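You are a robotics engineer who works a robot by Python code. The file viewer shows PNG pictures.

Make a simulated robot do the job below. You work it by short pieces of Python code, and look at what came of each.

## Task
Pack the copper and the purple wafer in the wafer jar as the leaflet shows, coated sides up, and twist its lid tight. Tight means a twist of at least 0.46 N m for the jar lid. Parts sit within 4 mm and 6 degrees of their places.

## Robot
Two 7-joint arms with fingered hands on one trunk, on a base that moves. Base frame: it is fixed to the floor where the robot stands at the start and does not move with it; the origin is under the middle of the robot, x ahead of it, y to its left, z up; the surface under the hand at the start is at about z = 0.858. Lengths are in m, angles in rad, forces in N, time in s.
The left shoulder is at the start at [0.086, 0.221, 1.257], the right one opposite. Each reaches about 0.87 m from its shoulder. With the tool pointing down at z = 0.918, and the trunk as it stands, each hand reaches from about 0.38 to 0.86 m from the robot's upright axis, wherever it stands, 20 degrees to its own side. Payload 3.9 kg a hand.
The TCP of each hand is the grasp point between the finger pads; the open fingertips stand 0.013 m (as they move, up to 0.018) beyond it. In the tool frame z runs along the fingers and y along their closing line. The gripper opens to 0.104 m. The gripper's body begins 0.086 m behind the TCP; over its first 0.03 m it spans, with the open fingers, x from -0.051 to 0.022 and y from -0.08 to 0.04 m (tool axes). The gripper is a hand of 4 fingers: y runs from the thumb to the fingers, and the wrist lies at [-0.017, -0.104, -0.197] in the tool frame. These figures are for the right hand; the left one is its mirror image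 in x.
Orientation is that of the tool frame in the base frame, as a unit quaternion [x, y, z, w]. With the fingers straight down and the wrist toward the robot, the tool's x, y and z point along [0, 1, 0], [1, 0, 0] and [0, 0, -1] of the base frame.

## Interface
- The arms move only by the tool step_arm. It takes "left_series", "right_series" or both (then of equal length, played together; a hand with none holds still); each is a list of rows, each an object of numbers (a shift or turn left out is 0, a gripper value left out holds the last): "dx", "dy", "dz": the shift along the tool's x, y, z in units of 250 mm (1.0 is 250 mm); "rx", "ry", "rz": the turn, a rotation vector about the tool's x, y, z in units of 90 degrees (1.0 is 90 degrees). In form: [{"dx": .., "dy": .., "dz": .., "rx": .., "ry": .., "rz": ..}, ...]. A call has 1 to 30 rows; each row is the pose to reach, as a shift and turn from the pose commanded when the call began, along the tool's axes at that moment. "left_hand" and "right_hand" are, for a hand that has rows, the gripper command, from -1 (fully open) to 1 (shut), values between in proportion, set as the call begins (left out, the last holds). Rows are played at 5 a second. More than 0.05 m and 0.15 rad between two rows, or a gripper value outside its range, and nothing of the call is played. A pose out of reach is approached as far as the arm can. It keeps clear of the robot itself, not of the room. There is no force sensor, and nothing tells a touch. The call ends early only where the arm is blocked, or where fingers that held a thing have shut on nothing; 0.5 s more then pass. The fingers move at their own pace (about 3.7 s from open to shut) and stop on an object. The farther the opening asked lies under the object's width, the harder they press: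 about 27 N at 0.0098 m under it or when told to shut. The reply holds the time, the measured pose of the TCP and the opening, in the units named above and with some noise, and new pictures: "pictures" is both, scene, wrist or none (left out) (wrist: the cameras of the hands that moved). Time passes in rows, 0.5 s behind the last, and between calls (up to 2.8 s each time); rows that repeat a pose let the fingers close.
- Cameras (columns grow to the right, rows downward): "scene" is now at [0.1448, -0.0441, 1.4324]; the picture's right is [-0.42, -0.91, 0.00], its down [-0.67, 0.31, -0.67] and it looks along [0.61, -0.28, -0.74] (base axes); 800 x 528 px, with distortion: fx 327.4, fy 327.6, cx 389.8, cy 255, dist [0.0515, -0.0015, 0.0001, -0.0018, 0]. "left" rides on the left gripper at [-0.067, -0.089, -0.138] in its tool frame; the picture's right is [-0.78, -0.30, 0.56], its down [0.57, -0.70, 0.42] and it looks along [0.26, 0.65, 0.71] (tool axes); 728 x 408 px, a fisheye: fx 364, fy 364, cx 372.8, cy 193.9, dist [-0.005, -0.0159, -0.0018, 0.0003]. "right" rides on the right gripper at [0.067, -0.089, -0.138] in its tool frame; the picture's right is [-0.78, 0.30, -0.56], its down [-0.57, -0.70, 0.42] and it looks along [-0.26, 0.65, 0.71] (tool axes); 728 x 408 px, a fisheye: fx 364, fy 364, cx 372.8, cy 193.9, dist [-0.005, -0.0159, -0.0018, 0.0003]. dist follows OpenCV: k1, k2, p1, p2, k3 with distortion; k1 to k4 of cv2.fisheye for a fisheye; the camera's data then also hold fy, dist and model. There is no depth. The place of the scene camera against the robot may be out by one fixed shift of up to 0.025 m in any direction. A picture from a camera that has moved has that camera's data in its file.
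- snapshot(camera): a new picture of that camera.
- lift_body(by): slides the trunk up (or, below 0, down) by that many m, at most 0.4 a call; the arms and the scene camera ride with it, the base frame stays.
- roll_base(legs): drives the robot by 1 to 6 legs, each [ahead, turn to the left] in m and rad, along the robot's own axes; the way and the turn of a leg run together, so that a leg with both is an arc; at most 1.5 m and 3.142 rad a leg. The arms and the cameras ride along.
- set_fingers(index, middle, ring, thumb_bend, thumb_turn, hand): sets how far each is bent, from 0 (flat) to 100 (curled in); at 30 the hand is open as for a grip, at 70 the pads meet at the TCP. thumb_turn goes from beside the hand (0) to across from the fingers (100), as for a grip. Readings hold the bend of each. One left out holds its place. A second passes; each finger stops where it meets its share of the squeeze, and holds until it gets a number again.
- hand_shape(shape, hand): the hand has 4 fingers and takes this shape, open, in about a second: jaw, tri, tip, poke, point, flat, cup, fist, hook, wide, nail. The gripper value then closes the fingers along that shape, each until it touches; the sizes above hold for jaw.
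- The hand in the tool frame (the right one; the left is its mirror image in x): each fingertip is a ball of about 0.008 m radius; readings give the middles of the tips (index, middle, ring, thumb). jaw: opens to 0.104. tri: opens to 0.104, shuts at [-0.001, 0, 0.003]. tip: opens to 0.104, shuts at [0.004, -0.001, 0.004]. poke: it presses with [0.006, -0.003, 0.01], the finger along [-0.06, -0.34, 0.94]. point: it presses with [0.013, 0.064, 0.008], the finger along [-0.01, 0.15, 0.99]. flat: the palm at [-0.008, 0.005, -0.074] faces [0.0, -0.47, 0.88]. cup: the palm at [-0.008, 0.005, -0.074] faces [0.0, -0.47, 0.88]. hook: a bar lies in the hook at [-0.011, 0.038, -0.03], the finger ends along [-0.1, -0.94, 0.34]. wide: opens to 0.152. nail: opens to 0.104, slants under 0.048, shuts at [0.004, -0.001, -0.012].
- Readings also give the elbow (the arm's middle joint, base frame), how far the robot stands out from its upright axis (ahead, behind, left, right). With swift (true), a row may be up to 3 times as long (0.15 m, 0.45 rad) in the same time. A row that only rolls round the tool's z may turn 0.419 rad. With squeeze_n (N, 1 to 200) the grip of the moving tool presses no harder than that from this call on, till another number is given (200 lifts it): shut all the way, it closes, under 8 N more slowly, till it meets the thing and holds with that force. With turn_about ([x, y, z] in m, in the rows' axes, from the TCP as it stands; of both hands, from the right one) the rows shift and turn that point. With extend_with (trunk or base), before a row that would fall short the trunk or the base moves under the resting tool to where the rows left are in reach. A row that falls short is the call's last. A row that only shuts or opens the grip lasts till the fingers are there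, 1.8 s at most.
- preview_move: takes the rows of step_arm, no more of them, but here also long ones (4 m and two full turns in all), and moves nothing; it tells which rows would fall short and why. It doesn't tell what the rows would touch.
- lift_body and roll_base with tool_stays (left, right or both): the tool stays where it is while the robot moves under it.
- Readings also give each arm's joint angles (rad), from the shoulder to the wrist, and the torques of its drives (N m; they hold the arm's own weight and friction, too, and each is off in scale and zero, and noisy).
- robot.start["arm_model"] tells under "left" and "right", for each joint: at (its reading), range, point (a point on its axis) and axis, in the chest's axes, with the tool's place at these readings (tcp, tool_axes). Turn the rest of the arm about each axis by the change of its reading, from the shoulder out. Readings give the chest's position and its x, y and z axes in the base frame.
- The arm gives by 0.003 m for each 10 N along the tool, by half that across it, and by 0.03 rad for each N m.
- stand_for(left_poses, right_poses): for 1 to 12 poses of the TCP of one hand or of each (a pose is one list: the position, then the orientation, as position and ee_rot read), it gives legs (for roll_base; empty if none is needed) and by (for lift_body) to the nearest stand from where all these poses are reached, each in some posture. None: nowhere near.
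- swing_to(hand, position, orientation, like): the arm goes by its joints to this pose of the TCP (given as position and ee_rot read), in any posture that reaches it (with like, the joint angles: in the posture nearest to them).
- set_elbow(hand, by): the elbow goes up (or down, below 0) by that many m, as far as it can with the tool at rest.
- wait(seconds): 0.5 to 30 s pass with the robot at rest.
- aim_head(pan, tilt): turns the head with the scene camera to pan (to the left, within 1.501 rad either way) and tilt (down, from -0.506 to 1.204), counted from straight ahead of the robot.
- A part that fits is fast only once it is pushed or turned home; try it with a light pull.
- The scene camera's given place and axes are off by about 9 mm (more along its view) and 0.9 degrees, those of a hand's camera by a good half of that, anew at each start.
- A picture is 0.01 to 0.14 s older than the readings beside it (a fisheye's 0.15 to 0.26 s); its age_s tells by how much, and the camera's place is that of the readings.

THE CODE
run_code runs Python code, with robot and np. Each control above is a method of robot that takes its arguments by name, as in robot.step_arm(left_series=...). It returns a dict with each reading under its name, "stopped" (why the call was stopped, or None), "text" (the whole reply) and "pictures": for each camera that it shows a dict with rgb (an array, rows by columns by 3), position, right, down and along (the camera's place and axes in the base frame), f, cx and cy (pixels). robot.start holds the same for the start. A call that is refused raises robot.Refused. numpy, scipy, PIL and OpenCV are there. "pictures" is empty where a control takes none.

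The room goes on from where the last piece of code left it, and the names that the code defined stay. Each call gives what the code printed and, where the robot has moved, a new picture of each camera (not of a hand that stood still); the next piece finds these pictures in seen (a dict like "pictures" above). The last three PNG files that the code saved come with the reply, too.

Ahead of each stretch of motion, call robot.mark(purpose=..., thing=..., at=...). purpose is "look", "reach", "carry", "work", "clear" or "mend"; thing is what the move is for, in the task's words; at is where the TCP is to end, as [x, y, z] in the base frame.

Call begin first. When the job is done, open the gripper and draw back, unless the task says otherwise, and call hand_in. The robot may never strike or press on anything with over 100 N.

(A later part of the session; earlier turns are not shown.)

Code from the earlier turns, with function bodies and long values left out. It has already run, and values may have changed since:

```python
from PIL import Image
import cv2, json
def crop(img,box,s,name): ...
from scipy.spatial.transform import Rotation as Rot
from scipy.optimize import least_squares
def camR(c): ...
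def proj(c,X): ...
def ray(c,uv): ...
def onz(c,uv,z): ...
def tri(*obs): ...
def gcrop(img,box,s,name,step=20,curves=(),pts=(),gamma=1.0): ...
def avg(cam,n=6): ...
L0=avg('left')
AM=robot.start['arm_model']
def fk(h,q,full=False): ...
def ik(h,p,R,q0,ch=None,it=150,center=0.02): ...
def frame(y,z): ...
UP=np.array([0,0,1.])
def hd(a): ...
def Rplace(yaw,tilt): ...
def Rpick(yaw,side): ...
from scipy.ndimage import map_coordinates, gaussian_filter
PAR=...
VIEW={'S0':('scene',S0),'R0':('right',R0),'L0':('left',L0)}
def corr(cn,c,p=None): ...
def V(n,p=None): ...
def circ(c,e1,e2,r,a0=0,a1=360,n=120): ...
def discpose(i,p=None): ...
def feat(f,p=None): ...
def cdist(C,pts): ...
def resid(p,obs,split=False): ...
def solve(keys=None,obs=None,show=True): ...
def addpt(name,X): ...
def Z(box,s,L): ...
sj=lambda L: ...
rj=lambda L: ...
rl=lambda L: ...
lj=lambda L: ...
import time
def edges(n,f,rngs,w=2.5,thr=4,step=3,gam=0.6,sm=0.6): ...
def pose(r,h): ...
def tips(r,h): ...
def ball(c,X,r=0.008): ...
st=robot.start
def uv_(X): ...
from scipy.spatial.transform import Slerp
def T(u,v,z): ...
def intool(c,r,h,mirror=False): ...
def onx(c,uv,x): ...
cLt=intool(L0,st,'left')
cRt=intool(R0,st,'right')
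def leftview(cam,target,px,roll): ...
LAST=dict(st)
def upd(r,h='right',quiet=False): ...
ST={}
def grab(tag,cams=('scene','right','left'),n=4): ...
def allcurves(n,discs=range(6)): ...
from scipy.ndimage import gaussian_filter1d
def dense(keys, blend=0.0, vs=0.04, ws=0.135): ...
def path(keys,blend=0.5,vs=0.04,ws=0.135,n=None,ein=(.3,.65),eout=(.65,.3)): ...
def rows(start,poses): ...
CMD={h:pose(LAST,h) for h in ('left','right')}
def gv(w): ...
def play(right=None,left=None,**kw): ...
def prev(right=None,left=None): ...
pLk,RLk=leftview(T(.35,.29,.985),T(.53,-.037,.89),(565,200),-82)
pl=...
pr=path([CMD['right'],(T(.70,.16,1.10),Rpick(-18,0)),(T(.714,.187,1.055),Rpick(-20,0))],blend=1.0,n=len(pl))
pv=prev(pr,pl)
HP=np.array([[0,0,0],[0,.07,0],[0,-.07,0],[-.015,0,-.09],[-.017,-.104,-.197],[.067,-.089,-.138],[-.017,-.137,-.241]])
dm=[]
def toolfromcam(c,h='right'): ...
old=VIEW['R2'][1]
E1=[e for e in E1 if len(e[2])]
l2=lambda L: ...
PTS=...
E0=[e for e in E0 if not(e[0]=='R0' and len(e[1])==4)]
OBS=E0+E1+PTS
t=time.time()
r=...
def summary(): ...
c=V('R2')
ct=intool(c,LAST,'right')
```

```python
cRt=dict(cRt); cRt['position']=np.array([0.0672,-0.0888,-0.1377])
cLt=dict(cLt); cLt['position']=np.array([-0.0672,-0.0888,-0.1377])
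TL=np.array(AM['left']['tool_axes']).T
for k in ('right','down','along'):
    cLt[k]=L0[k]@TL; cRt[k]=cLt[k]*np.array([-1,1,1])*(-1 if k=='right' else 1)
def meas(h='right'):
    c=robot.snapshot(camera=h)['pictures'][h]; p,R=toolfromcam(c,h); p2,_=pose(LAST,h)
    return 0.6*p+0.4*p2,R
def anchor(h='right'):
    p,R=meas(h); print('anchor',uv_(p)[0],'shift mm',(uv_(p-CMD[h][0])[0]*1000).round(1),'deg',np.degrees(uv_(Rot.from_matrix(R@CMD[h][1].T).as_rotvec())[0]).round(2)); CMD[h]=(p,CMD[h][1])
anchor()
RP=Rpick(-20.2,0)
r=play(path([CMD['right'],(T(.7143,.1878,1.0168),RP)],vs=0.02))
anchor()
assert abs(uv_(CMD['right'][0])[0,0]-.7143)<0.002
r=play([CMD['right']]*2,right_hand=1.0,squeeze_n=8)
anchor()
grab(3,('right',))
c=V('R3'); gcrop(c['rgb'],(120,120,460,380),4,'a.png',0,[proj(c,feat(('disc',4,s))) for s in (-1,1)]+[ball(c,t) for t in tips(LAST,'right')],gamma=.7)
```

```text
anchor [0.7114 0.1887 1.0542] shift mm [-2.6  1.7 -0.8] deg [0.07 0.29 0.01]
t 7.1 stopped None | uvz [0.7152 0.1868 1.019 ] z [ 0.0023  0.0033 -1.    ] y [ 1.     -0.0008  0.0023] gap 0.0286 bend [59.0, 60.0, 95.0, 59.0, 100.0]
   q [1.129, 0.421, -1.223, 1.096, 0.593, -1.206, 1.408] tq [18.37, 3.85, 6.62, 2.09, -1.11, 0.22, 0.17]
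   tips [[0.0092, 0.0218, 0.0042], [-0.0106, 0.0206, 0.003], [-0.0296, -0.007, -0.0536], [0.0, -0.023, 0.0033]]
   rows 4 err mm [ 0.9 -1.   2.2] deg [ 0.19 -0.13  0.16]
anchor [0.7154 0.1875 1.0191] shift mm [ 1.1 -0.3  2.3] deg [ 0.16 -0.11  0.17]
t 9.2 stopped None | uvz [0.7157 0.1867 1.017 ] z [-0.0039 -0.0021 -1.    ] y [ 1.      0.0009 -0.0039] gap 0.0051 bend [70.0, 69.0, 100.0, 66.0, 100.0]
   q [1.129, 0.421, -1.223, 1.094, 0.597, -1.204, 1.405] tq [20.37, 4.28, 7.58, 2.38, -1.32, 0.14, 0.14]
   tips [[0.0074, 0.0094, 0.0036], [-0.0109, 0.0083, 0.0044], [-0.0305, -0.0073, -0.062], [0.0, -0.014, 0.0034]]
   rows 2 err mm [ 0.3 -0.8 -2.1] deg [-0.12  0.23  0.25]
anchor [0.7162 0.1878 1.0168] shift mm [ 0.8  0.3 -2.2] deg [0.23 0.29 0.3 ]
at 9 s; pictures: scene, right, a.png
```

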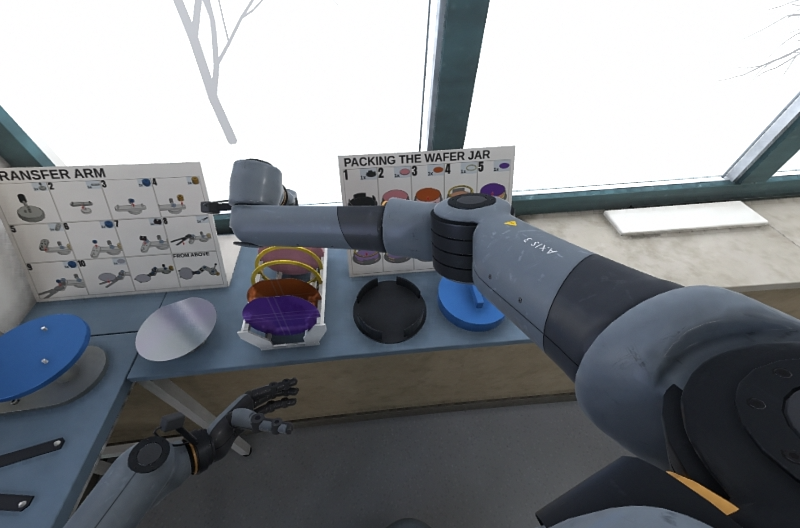

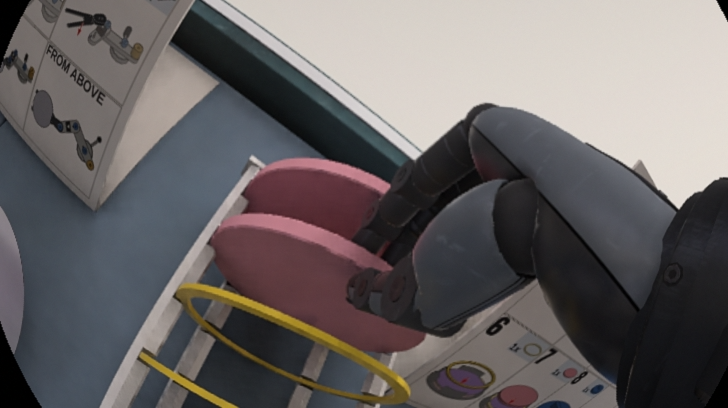

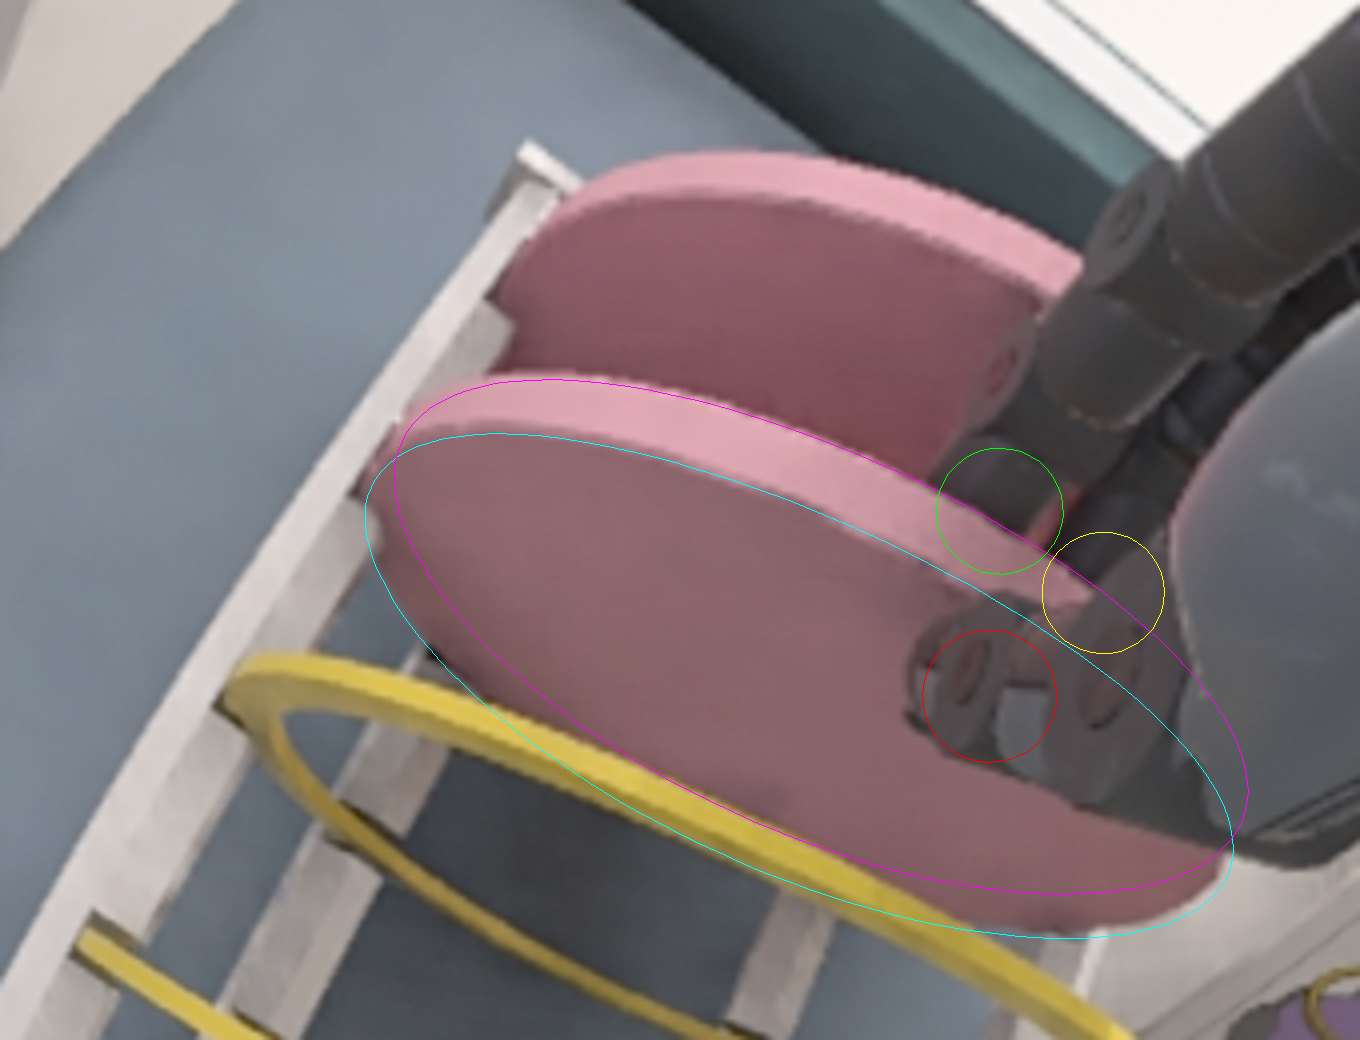

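```python
def CT(h='right'): return corr(h,dict(cRt if h=='right' else cLt))
ct=CT()
for x in (0.015,0.018,0.021): print('PIP',onx(ct,Z((120,120),4,[1130,215]),x+0.001),'DIP',onx(ct,Z((120,120),4,[1003,365]),x))
robot.mark(purpose='carry',thing='first pink pad',at=list(map(float,T(.515,-.037,.89))))
p0=CMD['right'][0]
r=play(path([CMD['right'],(p0+UP*0.095,RP)],vs=0.025,ein=(.15,.3,.5,.75),eout=(.6,)))
grab(4,('right','scene'))
c=V('R4'); c3=V('R3'); gcrop(c['rgb'],(120,120,460,408),4,'a.png',0,[proj(c3,feat(('disc',4,s))) for s in (-1,1)],gamma=.7)
```

```text
PIP [[ 0.016   0.0357 -0.0252]] DIP [[ 0.015   0.0236 -0.0025]]
PIP [[ 0.019   0.0286 -0.0317]] DIP [[ 0.018   0.0172 -0.0101]]
PIP [[ 0.022   0.0214 -0.0381]] DIP [[ 0.021   0.0109 -0.0178]]
t 11.0 stopped None | uvz [0.7177 0.1868 1.1131] z [-0.0033  0.0023 -1.    ] y [ 1.     -0.0019 -0.0033] gap 0.005 bend [69.0, 69.0, 100.0, 66.0, 100.0]
   q [1.234, 0.51, -1.141, 1.236, 0.693, -1.367, 1.349] tq [20.38, 4.53, 8.57, 2.65, -1.46, 0.13, 0.2]
   tips [[0.0074, 0.0094, 0.0036], [-0.0109, 0.0083, 0.0044], [-0.0294, -0.005, -0.0638], [0.0, -0.014, 0.0034]]
   rows 7 err mm [ 1.5 -1.   1.3] deg [0.13 0.19 0.09]
at 11 s; pictures: scene, right, a.png
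```

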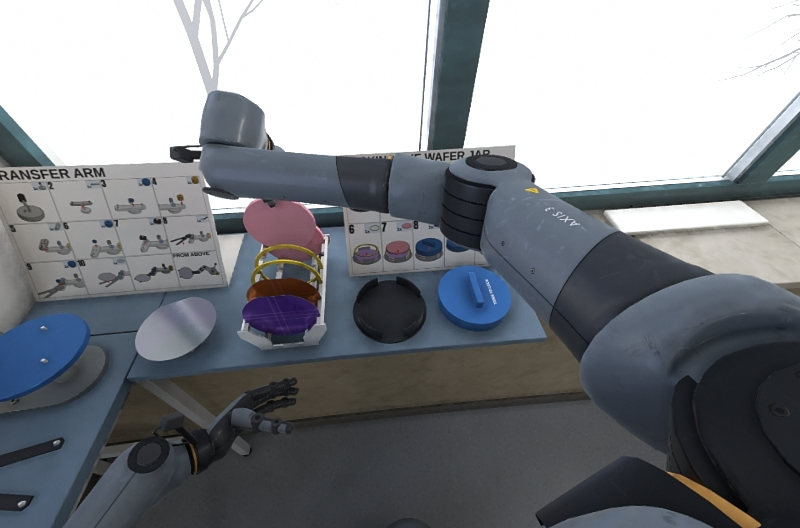

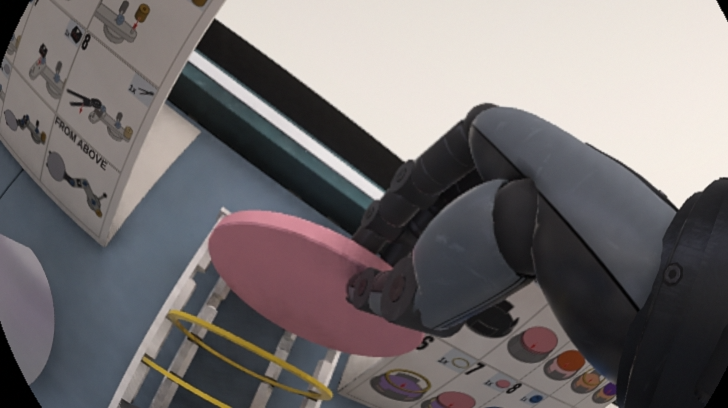

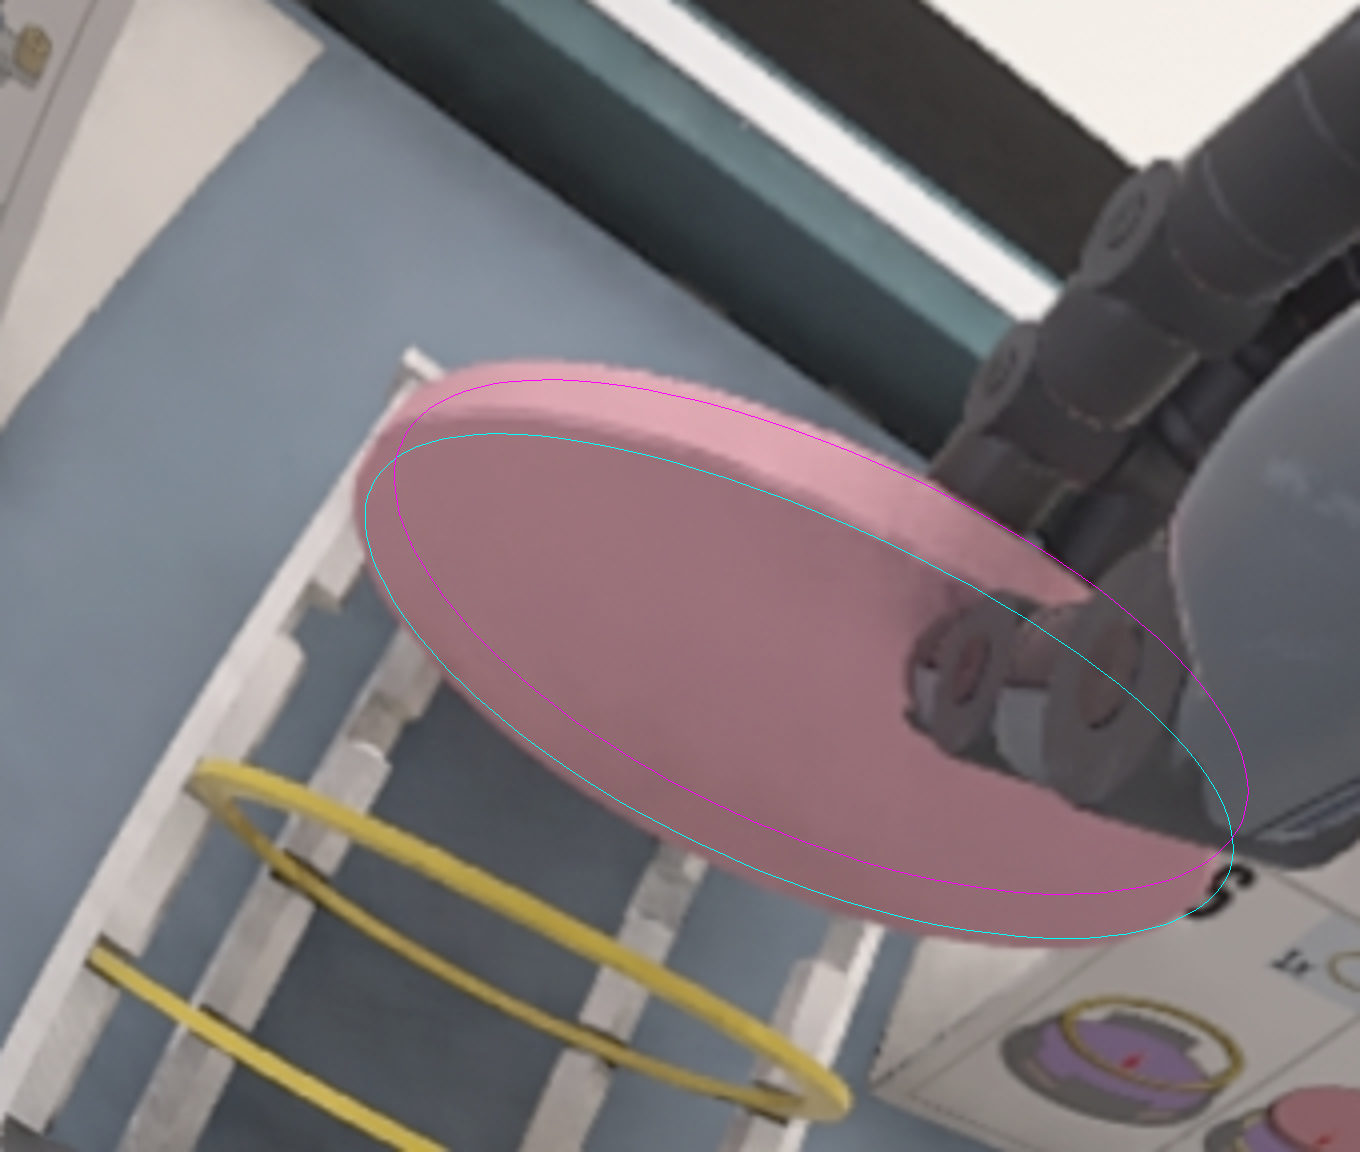

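```python
KIND={'pad':(0.0748,0.010),'ring':(0.075,0.004),'copper':(0.075,0.001),'purple':(0.075,0.001)}
def score(rgb,kind):
    a=gaussian_filter(rgb.astype(float),(.6,.6,0)); R,G,B=a[...,0],a[...,1],a[...,2]
    return {'pad':R-G,'ring':(R+G)/2-B,'copper':R-(G+B)/2,'purple':(R+B)/2-G}[kind]
HM=np.zeros((408,728),np.uint8); cv2.fillPoly(HM,[np.array([(341,285),(348,264),(380,258),(403,252),(413,236),(470,100),(728,100),(728,408),(600,408),(540,320),(440,343),(383,326),(348,314)])],1)
def basis(n):
    e1=np.cross(n,[0.11,0.93,0.05]); e1/=np.linalg.norm(e1); return e1,np.cross(n,e1)
def sil(c,cen,n,kind,N=90):
    R,t=KIND[kind]; e1,e2=basis(n); A=np.vstack([proj(c,circ(cen+n*s*t/2,e1,e2,R,n=N)[:-1]) for s in (-1,1)])
    from scipy.spatial import ConvexHull
    H=A[ConvexHull(A).vertices]; return np.vstack([H,H[:1]])
def siledges(c,C,kind,w,mask=None,thr=4,step=5):
    S_=score(c['rgb'],kind); L=np.r_[0,np.cumsum(np.linalg.norm(np.diff(C,axis=0),axis=1))]; out=[]; cen=C.mean(0)
    g=lambda a:np.array([np.interp(a%L[-1],L,C[:,0]),np.interp(a%L[-1],L,C[:,1])])
    for a in np.arange(0,L[-1],step):
        p=g(a); t=g(a+2)-g(a-2); t/=np.linalg.norm(t); nr=np.array([-t[1],t[0]]); nr*=np.sign(nr@(p-cen))
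        if not(4<p[0]<S_.shape[1]-5 and 4<p[1]<S_.shape[0]-5): continue
        s=np.arange(-w-.5,w+.51,0.1); Q=p+np.outer(s,nr); pr=map_coordinates(S_,[Q[:,1],Q[:,0]],order=1)
        G=gaussian_filter(pr[:-10]-pr[10:],4,mode='nearest'); j=G.argmax(); q=p+nr*s[j+5]
        if G[j]>thr and 1<j<len(G)-2 and not(mask is not None and (mask(p) or mask(q))): out.append(q)
    return np.array(out).reshape(-1,2)
hm=lambda p:HM[int(np.clip(p[1],0,407)),int(np.clip(p[0],0,727))]>0
def fitdisc(views,kind,cen,n,ws=(8,5,3,2),masks={},sp=0.01,sn=0.15,manual=None):
    e1,e2=basis(n); x=np.zeros(5); c0,n0=cen.copy(),n.copy()
    def un(x):
        m=n0+e1*x[3]+e2*x[4]; return c0+x[:3],m/np.linalg.norm(m)
    cams={v:V(v) for v in views}
    for w in ws:
        if w is None: E=manual
        else: E={v:siledges(cams[v],sil(cams[v],*un(x),kind),kind,w,masks.get(v,hm if v[0]=='R' else None)) for v in views}
        def F(x): return np.concatenate([cdist(sil(cams[v],*un(x),kind),E[v]) for v in E if len(E[v])]+[x[:3]/sp,x[3:]/sn])
        x=least_squares(F,x,loss='cauchy' if w else 'linear',f_scale=max(0.7,(w or 0)/4),x_scale=[.001]*3+[.01]*2,diff_step=None).x
    cen,n=un(x)
    for v in E:
        if len(E[v]): d=cdist(sil(cams[v],cen,n,kind),E[v]); print(' ',v,len(d),'pts, median',np.median(np.abs(d)).round(2),'outliers',(np.abs(d)>1.2).sum())
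    return cen,n,E
def toolat(v): return toolfromcam(VIEW[v][1])
def showfit(v,box,s,name,cen,n,kind,E={},extra=(),gamma=.7,rot=0):
    c=V(v); gcrop(c['rgb'],box,s,name,0,[sil(c,cen,n,kind)]+list(extra),E.get(v,()),gamma=gamma)
    if rot: Image.open(name).rotate(rot,expand=True).save(name)
def inhand(v,cen,n):
    p,R=toolat(v); ch_=(cen-p)@R; nh=n@R; nh*=np.sign(nh[1]); print('in hand mm',(ch_*1000).round(1),'sag deg',np.degrees(np.arctan2(-nh[2],nh[1])).round(1),'roll deg',np.degrees(np.arctan2(nh[0],nh[1])).round(1)); return ch_,nh
p,R=toolat('R4'); cen,n,E=fitdisc(['R4'],'pad',p+R@[0,-0.002,0.071],R[:,1]); CHd,NHd=inhand('R4',cen,n)
showfit('R4',(180,170,460,380),4,'a.png',cen,n,'pad',E)
showfit('S4',(220,170,340,280),6,'b.png',cen,n,'pad',E)
INRACK=[0,1,2,3,5]
HB=np.array([[0,0,0,.02],[0,.025,-.03,.02],[-.03,.02,-.03,.02],[0,-.03,-.03,.02],[-.012,0,-.085,.04],[-.015,-.05,-.13,.045],[-.017,-.104,-.197,.045],[.067,-.089,-.138,.025],[-.017,-.137,-.241,.05]])
def boxd(Q,lo,hi):
    d=np.maximum(np.array(lo)-Q,Q-np.array(hi)); return np.linalg.norm(np.maximum(d,0),axis=1)+np.minimum(d.max(1),0)
def cyl(Q,u,v,R,ztop):
    a=np.hypot(Q[:,0]-u,Q[:,1]-v)-R; b=Q[:,2]-ztop; return np.hypot(np.maximum(a,0),np.maximum(b,0))+np.minimum(np.maximum(a,b),0)
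def obst(X):
    Q=uv_(X); o={}
    o['rack']=boxd(Q,(.513,.10,.8),(.785,.275,.94)); o['table']=boxd(Q,(.483,-.38,.84),(.9,.5,.8587))
    o['discs']=np.min([np.hypot(np.maximum(np.abs(Q[:,0]-(.5376+.0441*i))-[.001,.002,.005][i//2],0),np.maximum(np.hypot(Q[:,1]-.187,Q[:,2]-.946)-.075,0)) for i in INRACK]+[np.ones(len(Q))],0)
    e=np.array([.125,.25]); e/=np.linalg.norm(e); a=(Q[:,0]-.696)*e[0]+(Q[:,2]-.858)*e[1]; b=(Q[:,0]-.696)*e[1]-(Q[:,2]-.858)*e[0]
    o['leaflet']=boxd(np.c_[a,Q[:,1],b],(0,-.365,0),(.30,.058,.005))
    o['jar']=cyl(Q,.5862,-.0371,.081,.891); o['lid']=cyl(Q,.593,-.239,.085,.913)
    pl_,Rl_=CMD['left']; B=pl_+(HB[:,:3]*[-1,1,1])@Rl_.T; o['left']=(np.linalg.norm(X[:,None]-B[None],axis=2)-np.maximum(HB[:,3],[.08]+[0]*8)).min(1)
    return o
def clear(poses,held=None,verbose=False):
    best={}
    for k,(p,R) in enumerate(poses):
        A=HB
        if held is not None:
            e1,e2=basis(held[1]); D=circ(held[0],e1,e2,.075,n=37); A=np.vstack([HB,np.c_[D,np.full(len(D),.005)]])
        o=obst(p+A[:,:3]@R.T); row={nm:(d-A[:,3]).min() for nm,d in o.items()}
        if verbose: print(k,uv_(p)[0].round(3),{a:int(b*1000) for a,b in row.items()})
        for nm,d in row.items():
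            if nm not in best or d*1000<best[nm][0]: best[nm]=(int(d*1000),k)
    print('clearance mm,row',best,'rows',len(poses))
def swingR(s,al=20):
    Rb=Rplace(-20.2,al); rv=Rot.from_matrix(Rb@RP.T).as_rotvec()
    if rv[2]<0: rv=rv*(1-2*np.pi/np.linalg.norm(rv))
    return Rot.from_rotvec(rv*s).as_matrix()@RP
keys=[CMD['right'],(T(.716,.16,1.175),swingR(0.02)),(T(.675,.06,1.17),swingR(.25)),(T(.60,-.03,1.10),swingR(.55)),(T(.545,-.05,1.03),swingR(.8)),(T(.522,-.037,.982),swingR(1))]
ps=path(keys,blend=1.0); clear(ps,(CHd,NHd),True); prev(ps)
```

```text
R4 93 pts, median 0.16 outliers 2
in hand mm [ 1.  -2.9 72.3] sag deg -0.7 roll deg -2.2
0 [0.716 0.183 1.122] {'rack': 30, 'table': 111, 'discs': 33, 'leaflet': 77, 'jar': 161, 'lid': 302, 'left': 254}
1 [0.715 0.171 1.144] {'rack': 52, 'table': 133, 'discs': 34, 'leaflet': 75, 'jar': 168, 'lid': 299, 'left': 262}
2 [0.71  0.148 1.168] {'rack': 76, 'table': 157, 'discs': 28, 'leaflet': 70, 'jar': 171, 'lid': 287, 'left': 268}
3 [0.703 0.129 1.173] {'rack': 81, 'table': 162, 'discs': 25, 'leaflet': 67, 'jar': 163, 'lid': 270, 'left': 263}
4 [0.696 0.11  1.172] {'rack': 82, 'table': 163, 'discs': 29, 'leaflet': 68, 'jar': 153, 'lid': 252, 'left': 257}
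5 [0.688 0.093 1.171] {'rack': 86, 'table': 164, 'discs': 43, 'leaflet': 70, 'jar': 145, 'lid': 235, 'left': 252}
6 [0.681 0.075 1.17 ] {'rack': 93, 'table': 164, 'discs': 61, 'leaflet': 71, 'jar': 138, 'lid': 219, 'left': 248}
7 [0.672 0.059 1.165] {'rack': 101, 'table': 162, 'discs': 78, 'leaflet': 72, 'jar': 132, 'lid': 202, 'left': 245}
8 [0.662 0.046 1.158] {'rack': 109, 'table': 158, 'discs': 92, 'leaflet': 72, 'jar': 126, 'lid': 184, 'left': 242}
9 [0.652 0.033 1.149] {'rack': 118, 'table': 152, 'discs': 106, 'leaflet': 71, 'jar': 120, 'lid': 167, 'left': 239}
10 [0.642 0.02  1.139] {'rack': 129, 'table': 146, 'discs': 122, 'leaflet': 70, 'jar': 114, 'lid': 149, 'left': 239}
11 [0.632 0.008 1.13 ] {'rack': 142, 'table': 141, 'discs': 137, 'leaflet': 70, 'jar': 109, 'lid': 132, 'left': 241}
12 [ 0.621 -0.004  1.12 ] {'rack': 156, 'table': 137, 'discs': 145, 'leaflet': 69, 'jar': 105, 'lid': 116, 'left': 244}
13 [ 0.611 -0.016  1.11 ] {'rack': 169, 'table': 132, 'discs': 144, 'leaflet': 69, 'jar': 100, 'lid': 101, 'left': 250}
14 [ 0.601 -0.026  1.1  ] {'rack': 167, 'table': 128, 'discs': 141, 'leaflet': 69, 'jar': 96, 'lid': 89, 'left': 254}
15 [ 0.592 -0.032  1.089] {'rack': 159, 'table': 123, 'discs': 138, 'leaflet': 68, 'jar': 91, 'lid': 79, 'left': 241}
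16 [ 0.582 -0.036  1.078] {'rack': 150, 'table': 118, 'discs': 135, 'leaflet': 67, 'jar': 87, 'lid': 71, 'left': 225}
17 [ 0.573 -0.04   1.066] {'rack': 143, 'table': 113, 'discs': 131, 'leaflet': 66, 'jar': 83, 'lid': 65, 'left': 209}
18 [ 0.564 -0.043  1.054] {'rack': 137, 'table': 109, 'discs': 127, 'leaflet': 65, 'jar': 79, 'lid': 58, 'left': 195}
19 [ 0.555 -0.046  1.043] {'rack': 130, 'table': 104, 'discs': 120, 'leaflet': 65, 'jar': 75, 'lid': 53, 'left': 183}
20 [ 0.548 -0.047  1.032] {'rack': 122, 'table': 99, 'discs': 116, 'leaflet': 65, 'jar': 71, 'lid': 49, 'left': 172}
21 [ 0.541 -0.047  1.021] {'rack': 113, 'table': 95, 'discs': 112, 'leaflet': 64, 'jar': 66, 'lid': 47, 'left': 162}
22 [ 0.536 -0.045  1.011] {'rack': 106, 'table': 91, 'discs': 109, 'leaflet': 63, 'jar': 60, 'lid': 46, 'left': 153}
23 [ 0.531 -0.042  1.001] {'rack': 92, 'table': 85, 'discs': 96, 'leaflet': 61, 'jar': 54, 'lid': 47, 'left': 145}
24 [ 0.527 -0.04   0.991] {'rack': 75, 'table': 79, 'discs': 83, 'leaflet': 60, 'jar': 46, 'lid': 49, 'left': 138}
25 [ 0.523 -0.038  0.985] {'rack': 65, 'table': 74, 'discs': 75, 'leaflet': 60, 'jar': 41, 'lid': 52, 'left': 135}
26 [ 0.522 -0.037  0.982] {'rack': 61, 'table': 71, 'discs': 71, 'leaflet': 60, 'jar': 39, 'lid': 53, 'left': 132}
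clearance mm,row {'rack': (30, 0), 'table': (71, 26), 'discs': (25, 3), 'leaflet': (60, 24), 'jar': (39, 26), 'lid': (46, 22), 'left': (132, 26)} rows 27
right hand would fall short: row 27 (row 27: the arm would meet the robot's body; short by 0.001 m and 0.663 rad; another posture of the arm reaches the last pose; with extend_with the robot looks for a place from which the rows are in reach)
right fingertips at the last pose, as now bent (base frame): [[0.476, -0.221, 0.973], [0.482, -0.205, 0.974], [0.433, -0.166, 1.01], [0.485, -0.217, 0.995]]
at 11 s; pictures: scene, a.png, b.png
```

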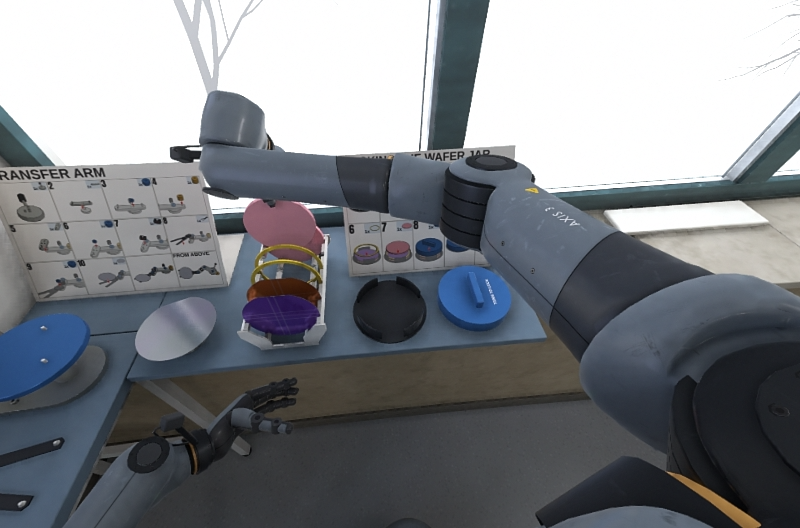

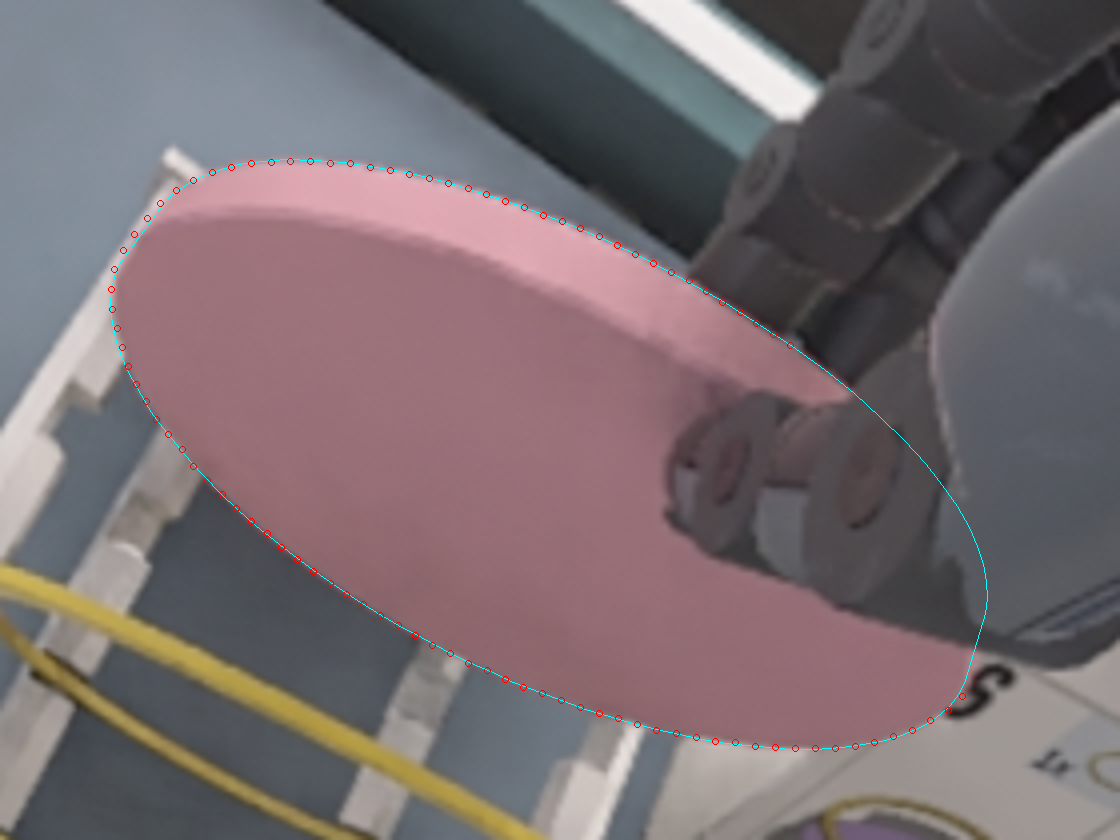

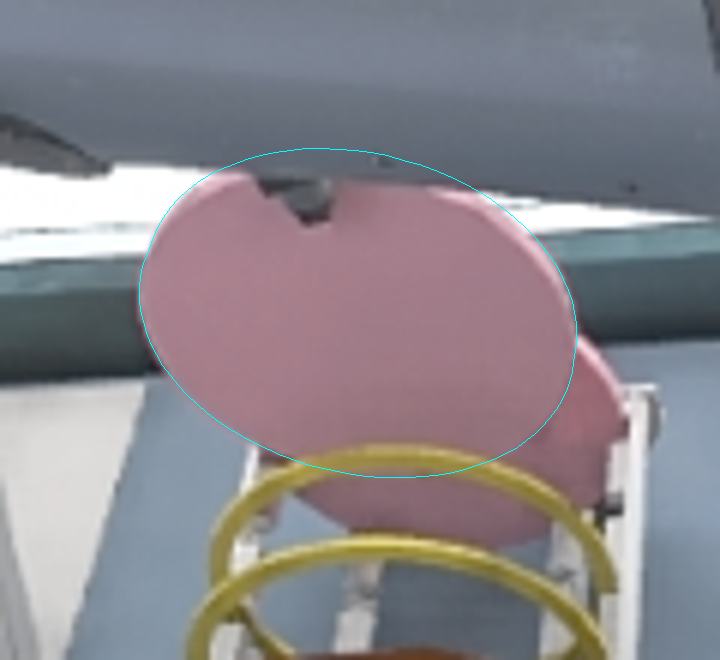

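```python
def pv(ps):
    r=robot.preview_move(right_series=rows(CMD['right'],ps)); return r['text'].split('\n')[0]
for k in (14,18,20,21,22,23,24,25,26): print(k,pv(ps[:k]))
ch=np.array(LAST['chest position']); q=np.array(LAST['right_joint angles'])
for k,(p,R) in enumerate(ps):
    q,e,m=ik('right',p,R,q,ch,center=0); print(k+1,q.round(2),round(e,4),(fk('right',q,True)[2][3]+ch).round(2),(fk('right',q,True)[2][5]+ch).round(2))
```

```text
14 every row is in reach
18 every row is in reach
20 every row is in reach
21 every row is in reach
22 every row is in reach
23 every row is in reach
24 every row is in reach
25 every row is in reach
26 every row is in reach
1 [ 1.24  0.52 -1.13  1.26  0.7  -1.39  1.34] 0.0 [ 0.37 -0.28  1.3 ] [ 0.63 -0.05  1.32]
2 [ 1.26  0.57 -1.11  1.31  0.73 -1.42  1.29] 0.0 [ 0.36 -0.29  1.31] [ 0.63 -0.06  1.34]
3 [ 1.26  0.66 -1.09  1.42  0.77 -1.46  1.17] 0.0 [ 0.36 -0.31  1.32] [ 0.62 -0.08  1.37]
4 [ 1.26  0.72 -1.1   1.5   0.79 -1.47  1.06] 0.0 [ 0.35 -0.33  1.32] [ 0.61 -0.09  1.37]
5 [ 1.24  0.78 -1.11  1.57  0.81 -1.47  0.95] 0.0 [ 0.35 -0.35  1.32] [ 0.6  -0.1   1.37]
6 [ 1.23  0.84 -1.12  1.65  0.83 -1.46  0.84] 0.0 [ 0.34 -0.36  1.33] [ 0.58 -0.11  1.37]
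7 [ 1.22  0.9  -1.13  1.72  0.84 -1.45  0.74] 0.0 [ 0.33 -0.38  1.33] [ 0.57 -0.12  1.37]
8 [ 1.21  0.95 -1.14  1.79  0.85 -1.44  0.64] 0.0 [ 0.32 -0.39  1.33] [ 0.56 -0.13  1.36]
9 [ 1.19  1.   -1.16  1.85  0.85 -1.43  0.54] 0.0 [ 0.31 -0.4   1.34] [ 0.55 -0.14  1.36]
10 [ 1.18  1.04 -1.19  1.91  0.84 -1.41  0.45] 0.0 [ 0.31 -0.41  1.34] [ 0.53 -0.14  1.35]
11 [ 1.16  1.09 -1.22  1.98  0.83 -1.39  0.36] 0.0 [ 0.3  -0.42  1.34] [ 0.52 -0.15  1.33]
12 [ 1.15  1.13 -1.24  2.04  0.82 -1.38  0.27] 0.0 [ 0.29 -0.43  1.34] [ 0.5  -0.15  1.32]
13 [ 1.13  1.17 -1.28  2.09  0.79 -1.36  0.17] 0.0 [ 0.28 -0.44  1.34] [ 0.49 -0.15  1.31]
14 [ 1.12  1.21 -1.31  2.15  0.77 -1.34  0.08] 0.0 [ 0.27 -0.44  1.34] [ 0.47 -0.16  1.3 ]
15 [ 1.1   1.24 -1.35  2.19  0.73 -1.33 -0.01] 0.0 [ 0.26 -0.45  1.34] [ 0.46 -0.16  1.29]
16 [ 1.09  1.25 -1.39  2.23  0.7  -1.31 -0.09] 0.0 [ 0.26 -0.45  1.34] [ 0.44 -0.16  1.27]
17 [ 1.08  1.26 -1.44  2.26  0.65 -1.31 -0.18] 0.0 [ 0.26 -0.46  1.34] [ 0.43 -0.16  1.26]
18 [ 1.07  1.26 -1.48  2.28  0.61 -1.3  -0.27] 0.0 [ 0.26 -0.46  1.34] [ 0.42 -0.16  1.25]
19 [ 1.07  1.26 -1.53  2.3   0.56 -1.3  -0.35] 0.0 [ 0.25 -0.46  1.34] [ 0.4  -0.16  1.23]
20 [ 1.06  1.26 -1.58  2.32  0.51 -1.29 -0.44] 0.0 [ 0.25 -0.46  1.33] [ 0.39 -0.16  1.22]
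21 [ 1.05  1.25 -1.63  2.32  0.46 -1.29 -0.53] 0.0 [ 0.25 -0.46  1.33] [ 0.38 -0.16  1.21]
22 [ 1.05  1.24 -1.68  2.32  0.42 -1.29 -0.62] 0.0 [ 0.25 -0.46  1.33] [ 0.37 -0.15  1.19]
23 [ 1.06  1.22 -1.73  2.32  0.39 -1.29 -0.71] 0.0 [ 0.26 -0.45  1.32] [ 0.36 -0.15  1.18]
24 [ 1.06  1.2  -1.77  2.31  0.36 -1.29 -0.81] 0.0 [ 0.26 -0.45  1.32] [ 0.36 -0.15  1.17]
25 [ 1.07  1.18 -1.82  2.29  0.33 -1.29 -0.9 ] 0.0 [ 0.26 -0.45  1.32] [ 0.35 -0.15  1.16]
26 [ 1.07  1.16 -1.85  2.29  0.31 -1.29 -0.96] 0.0 [ 0.27 -0.44  1.32] [ 0.35 -0.15  1.15]
27 [ 1.07  1.16 -1.86  2.28  0.3  -1.29 -0.98] 0.0 [ 0.27 -0.44  1.31] [ 0.34 -0.15  1.15]
at 11 s; pictures: scene
```

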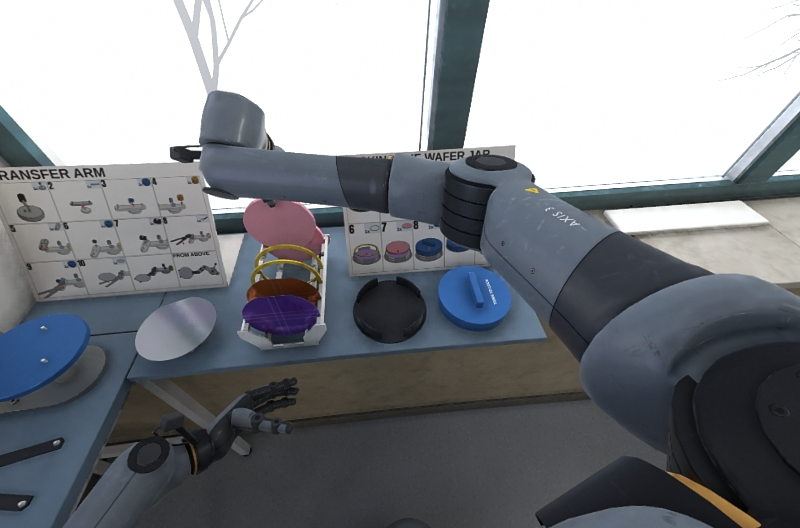

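```python
print([np.round([a['rx'],a['ry'],a['rz']],2) for a in rows(CMD['right'],ps)[-2:]])
def rows(start,poses):
    p0,R0_=start; out=[]; last=np.zeros(3)
    for p,R in poses:
        d=R0_.T@(p-p0)/0.25; r=Rot.from_matrix(R0_.T@R).as_rotvec(); a=np.linalg.norm(r)
        if a>1:
            r2=r*(1-2*np.pi/a)
            if np.linalg.norm(r2-last)<np.linalg.norm(r-last): r=r2
        last=r; out.append(dict(zip(('dx','dy','dz','rx','ry','rz'),map(float,np.r_[d,r/(np.pi/2)]))))
    return out
t1=pv(ps); print(t1); print(pv(ps+[(T(.515,-.037,.89),Rplace(-20.2,20)),(T(.46,-.037,.89),Rplace(-20.2,12))]))
assert t1=='every row is in reach'
r=play(ps)
print(r['right_elbow'],r['chest position'])
grab(5)
p,R=toolat('R5'); print(uv_(p))
cen,n,E=fitdisc(['R5'],'pad',p+R@CHd,R@NHd,ws=(20,12,8,5,3,2)); CHd,NHd=inhand('R5',cen,n); print(uv_(cen),uv_(n))
def jarcurves(v): return [proj(V(v),feat(f)) for f in (('floor',1),('wall',0,1))]
def tipballs(v,k=(0,1,3)): return [ball(V(v),t,0.007) for t in tips(ST[v],'right')[list(k)]]
showfit('R5',(160,100,480,408),4,'a.png',cen,n,'pad',E,jarcurves('R5'))
showfit('L5',(480,90,728,400),4,'b.png',cen,n,'pad',E,jarcurves('L5')+tipballs('L5'),rot=82)
```

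```text
[array([-0.  , -1.13, -1.62]), array([-0.  ,  1.15,  1.64])]
every row is in reach
every row is in reach
t 16.8 stopped None | uvz [ 0.5216 -0.0382  0.9827] z [ 0.9376 -0.0044 -0.3476] y [-0.3476 -0.0006 -0.9377] gap 0.005 bend [69.0, 70.0, 100.0, 66.0, 100.0]
   q [1.068, 1.166, -1.857, 2.29, 0.309, -1.286, -0.991] tq [11.95, 4.73, 6.59, 3.31, -1.1, -0.44, 0.03]
   tips [[0.0074, 0.0094, 0.0036], [-0.0109, 0.0083, 0.0044], [-0.0294, -0.005, -0.0638], [0.0, -0.014, 0.0034]]
   rows 27 err mm [-0.4 -1.2  0.7] deg [-0.12  0.34 -0.02]
[0.2672, -0.4416, 1.3141] [-0.0007, -0.0006, 1.3486]
[[ 0.5219 -0.0381  0.9833]]
  R5 94 pts, median 0.1 outliers 1
in hand mm [ 1.2 -3.  71.9] sag deg -0.4 roll deg -2.6
[[ 0.5903 -0.0398  0.9613]] [[-0.3396  0.0446 -0.9395]]
at 17 s; pictures: scene, right, a.png, b.png
```

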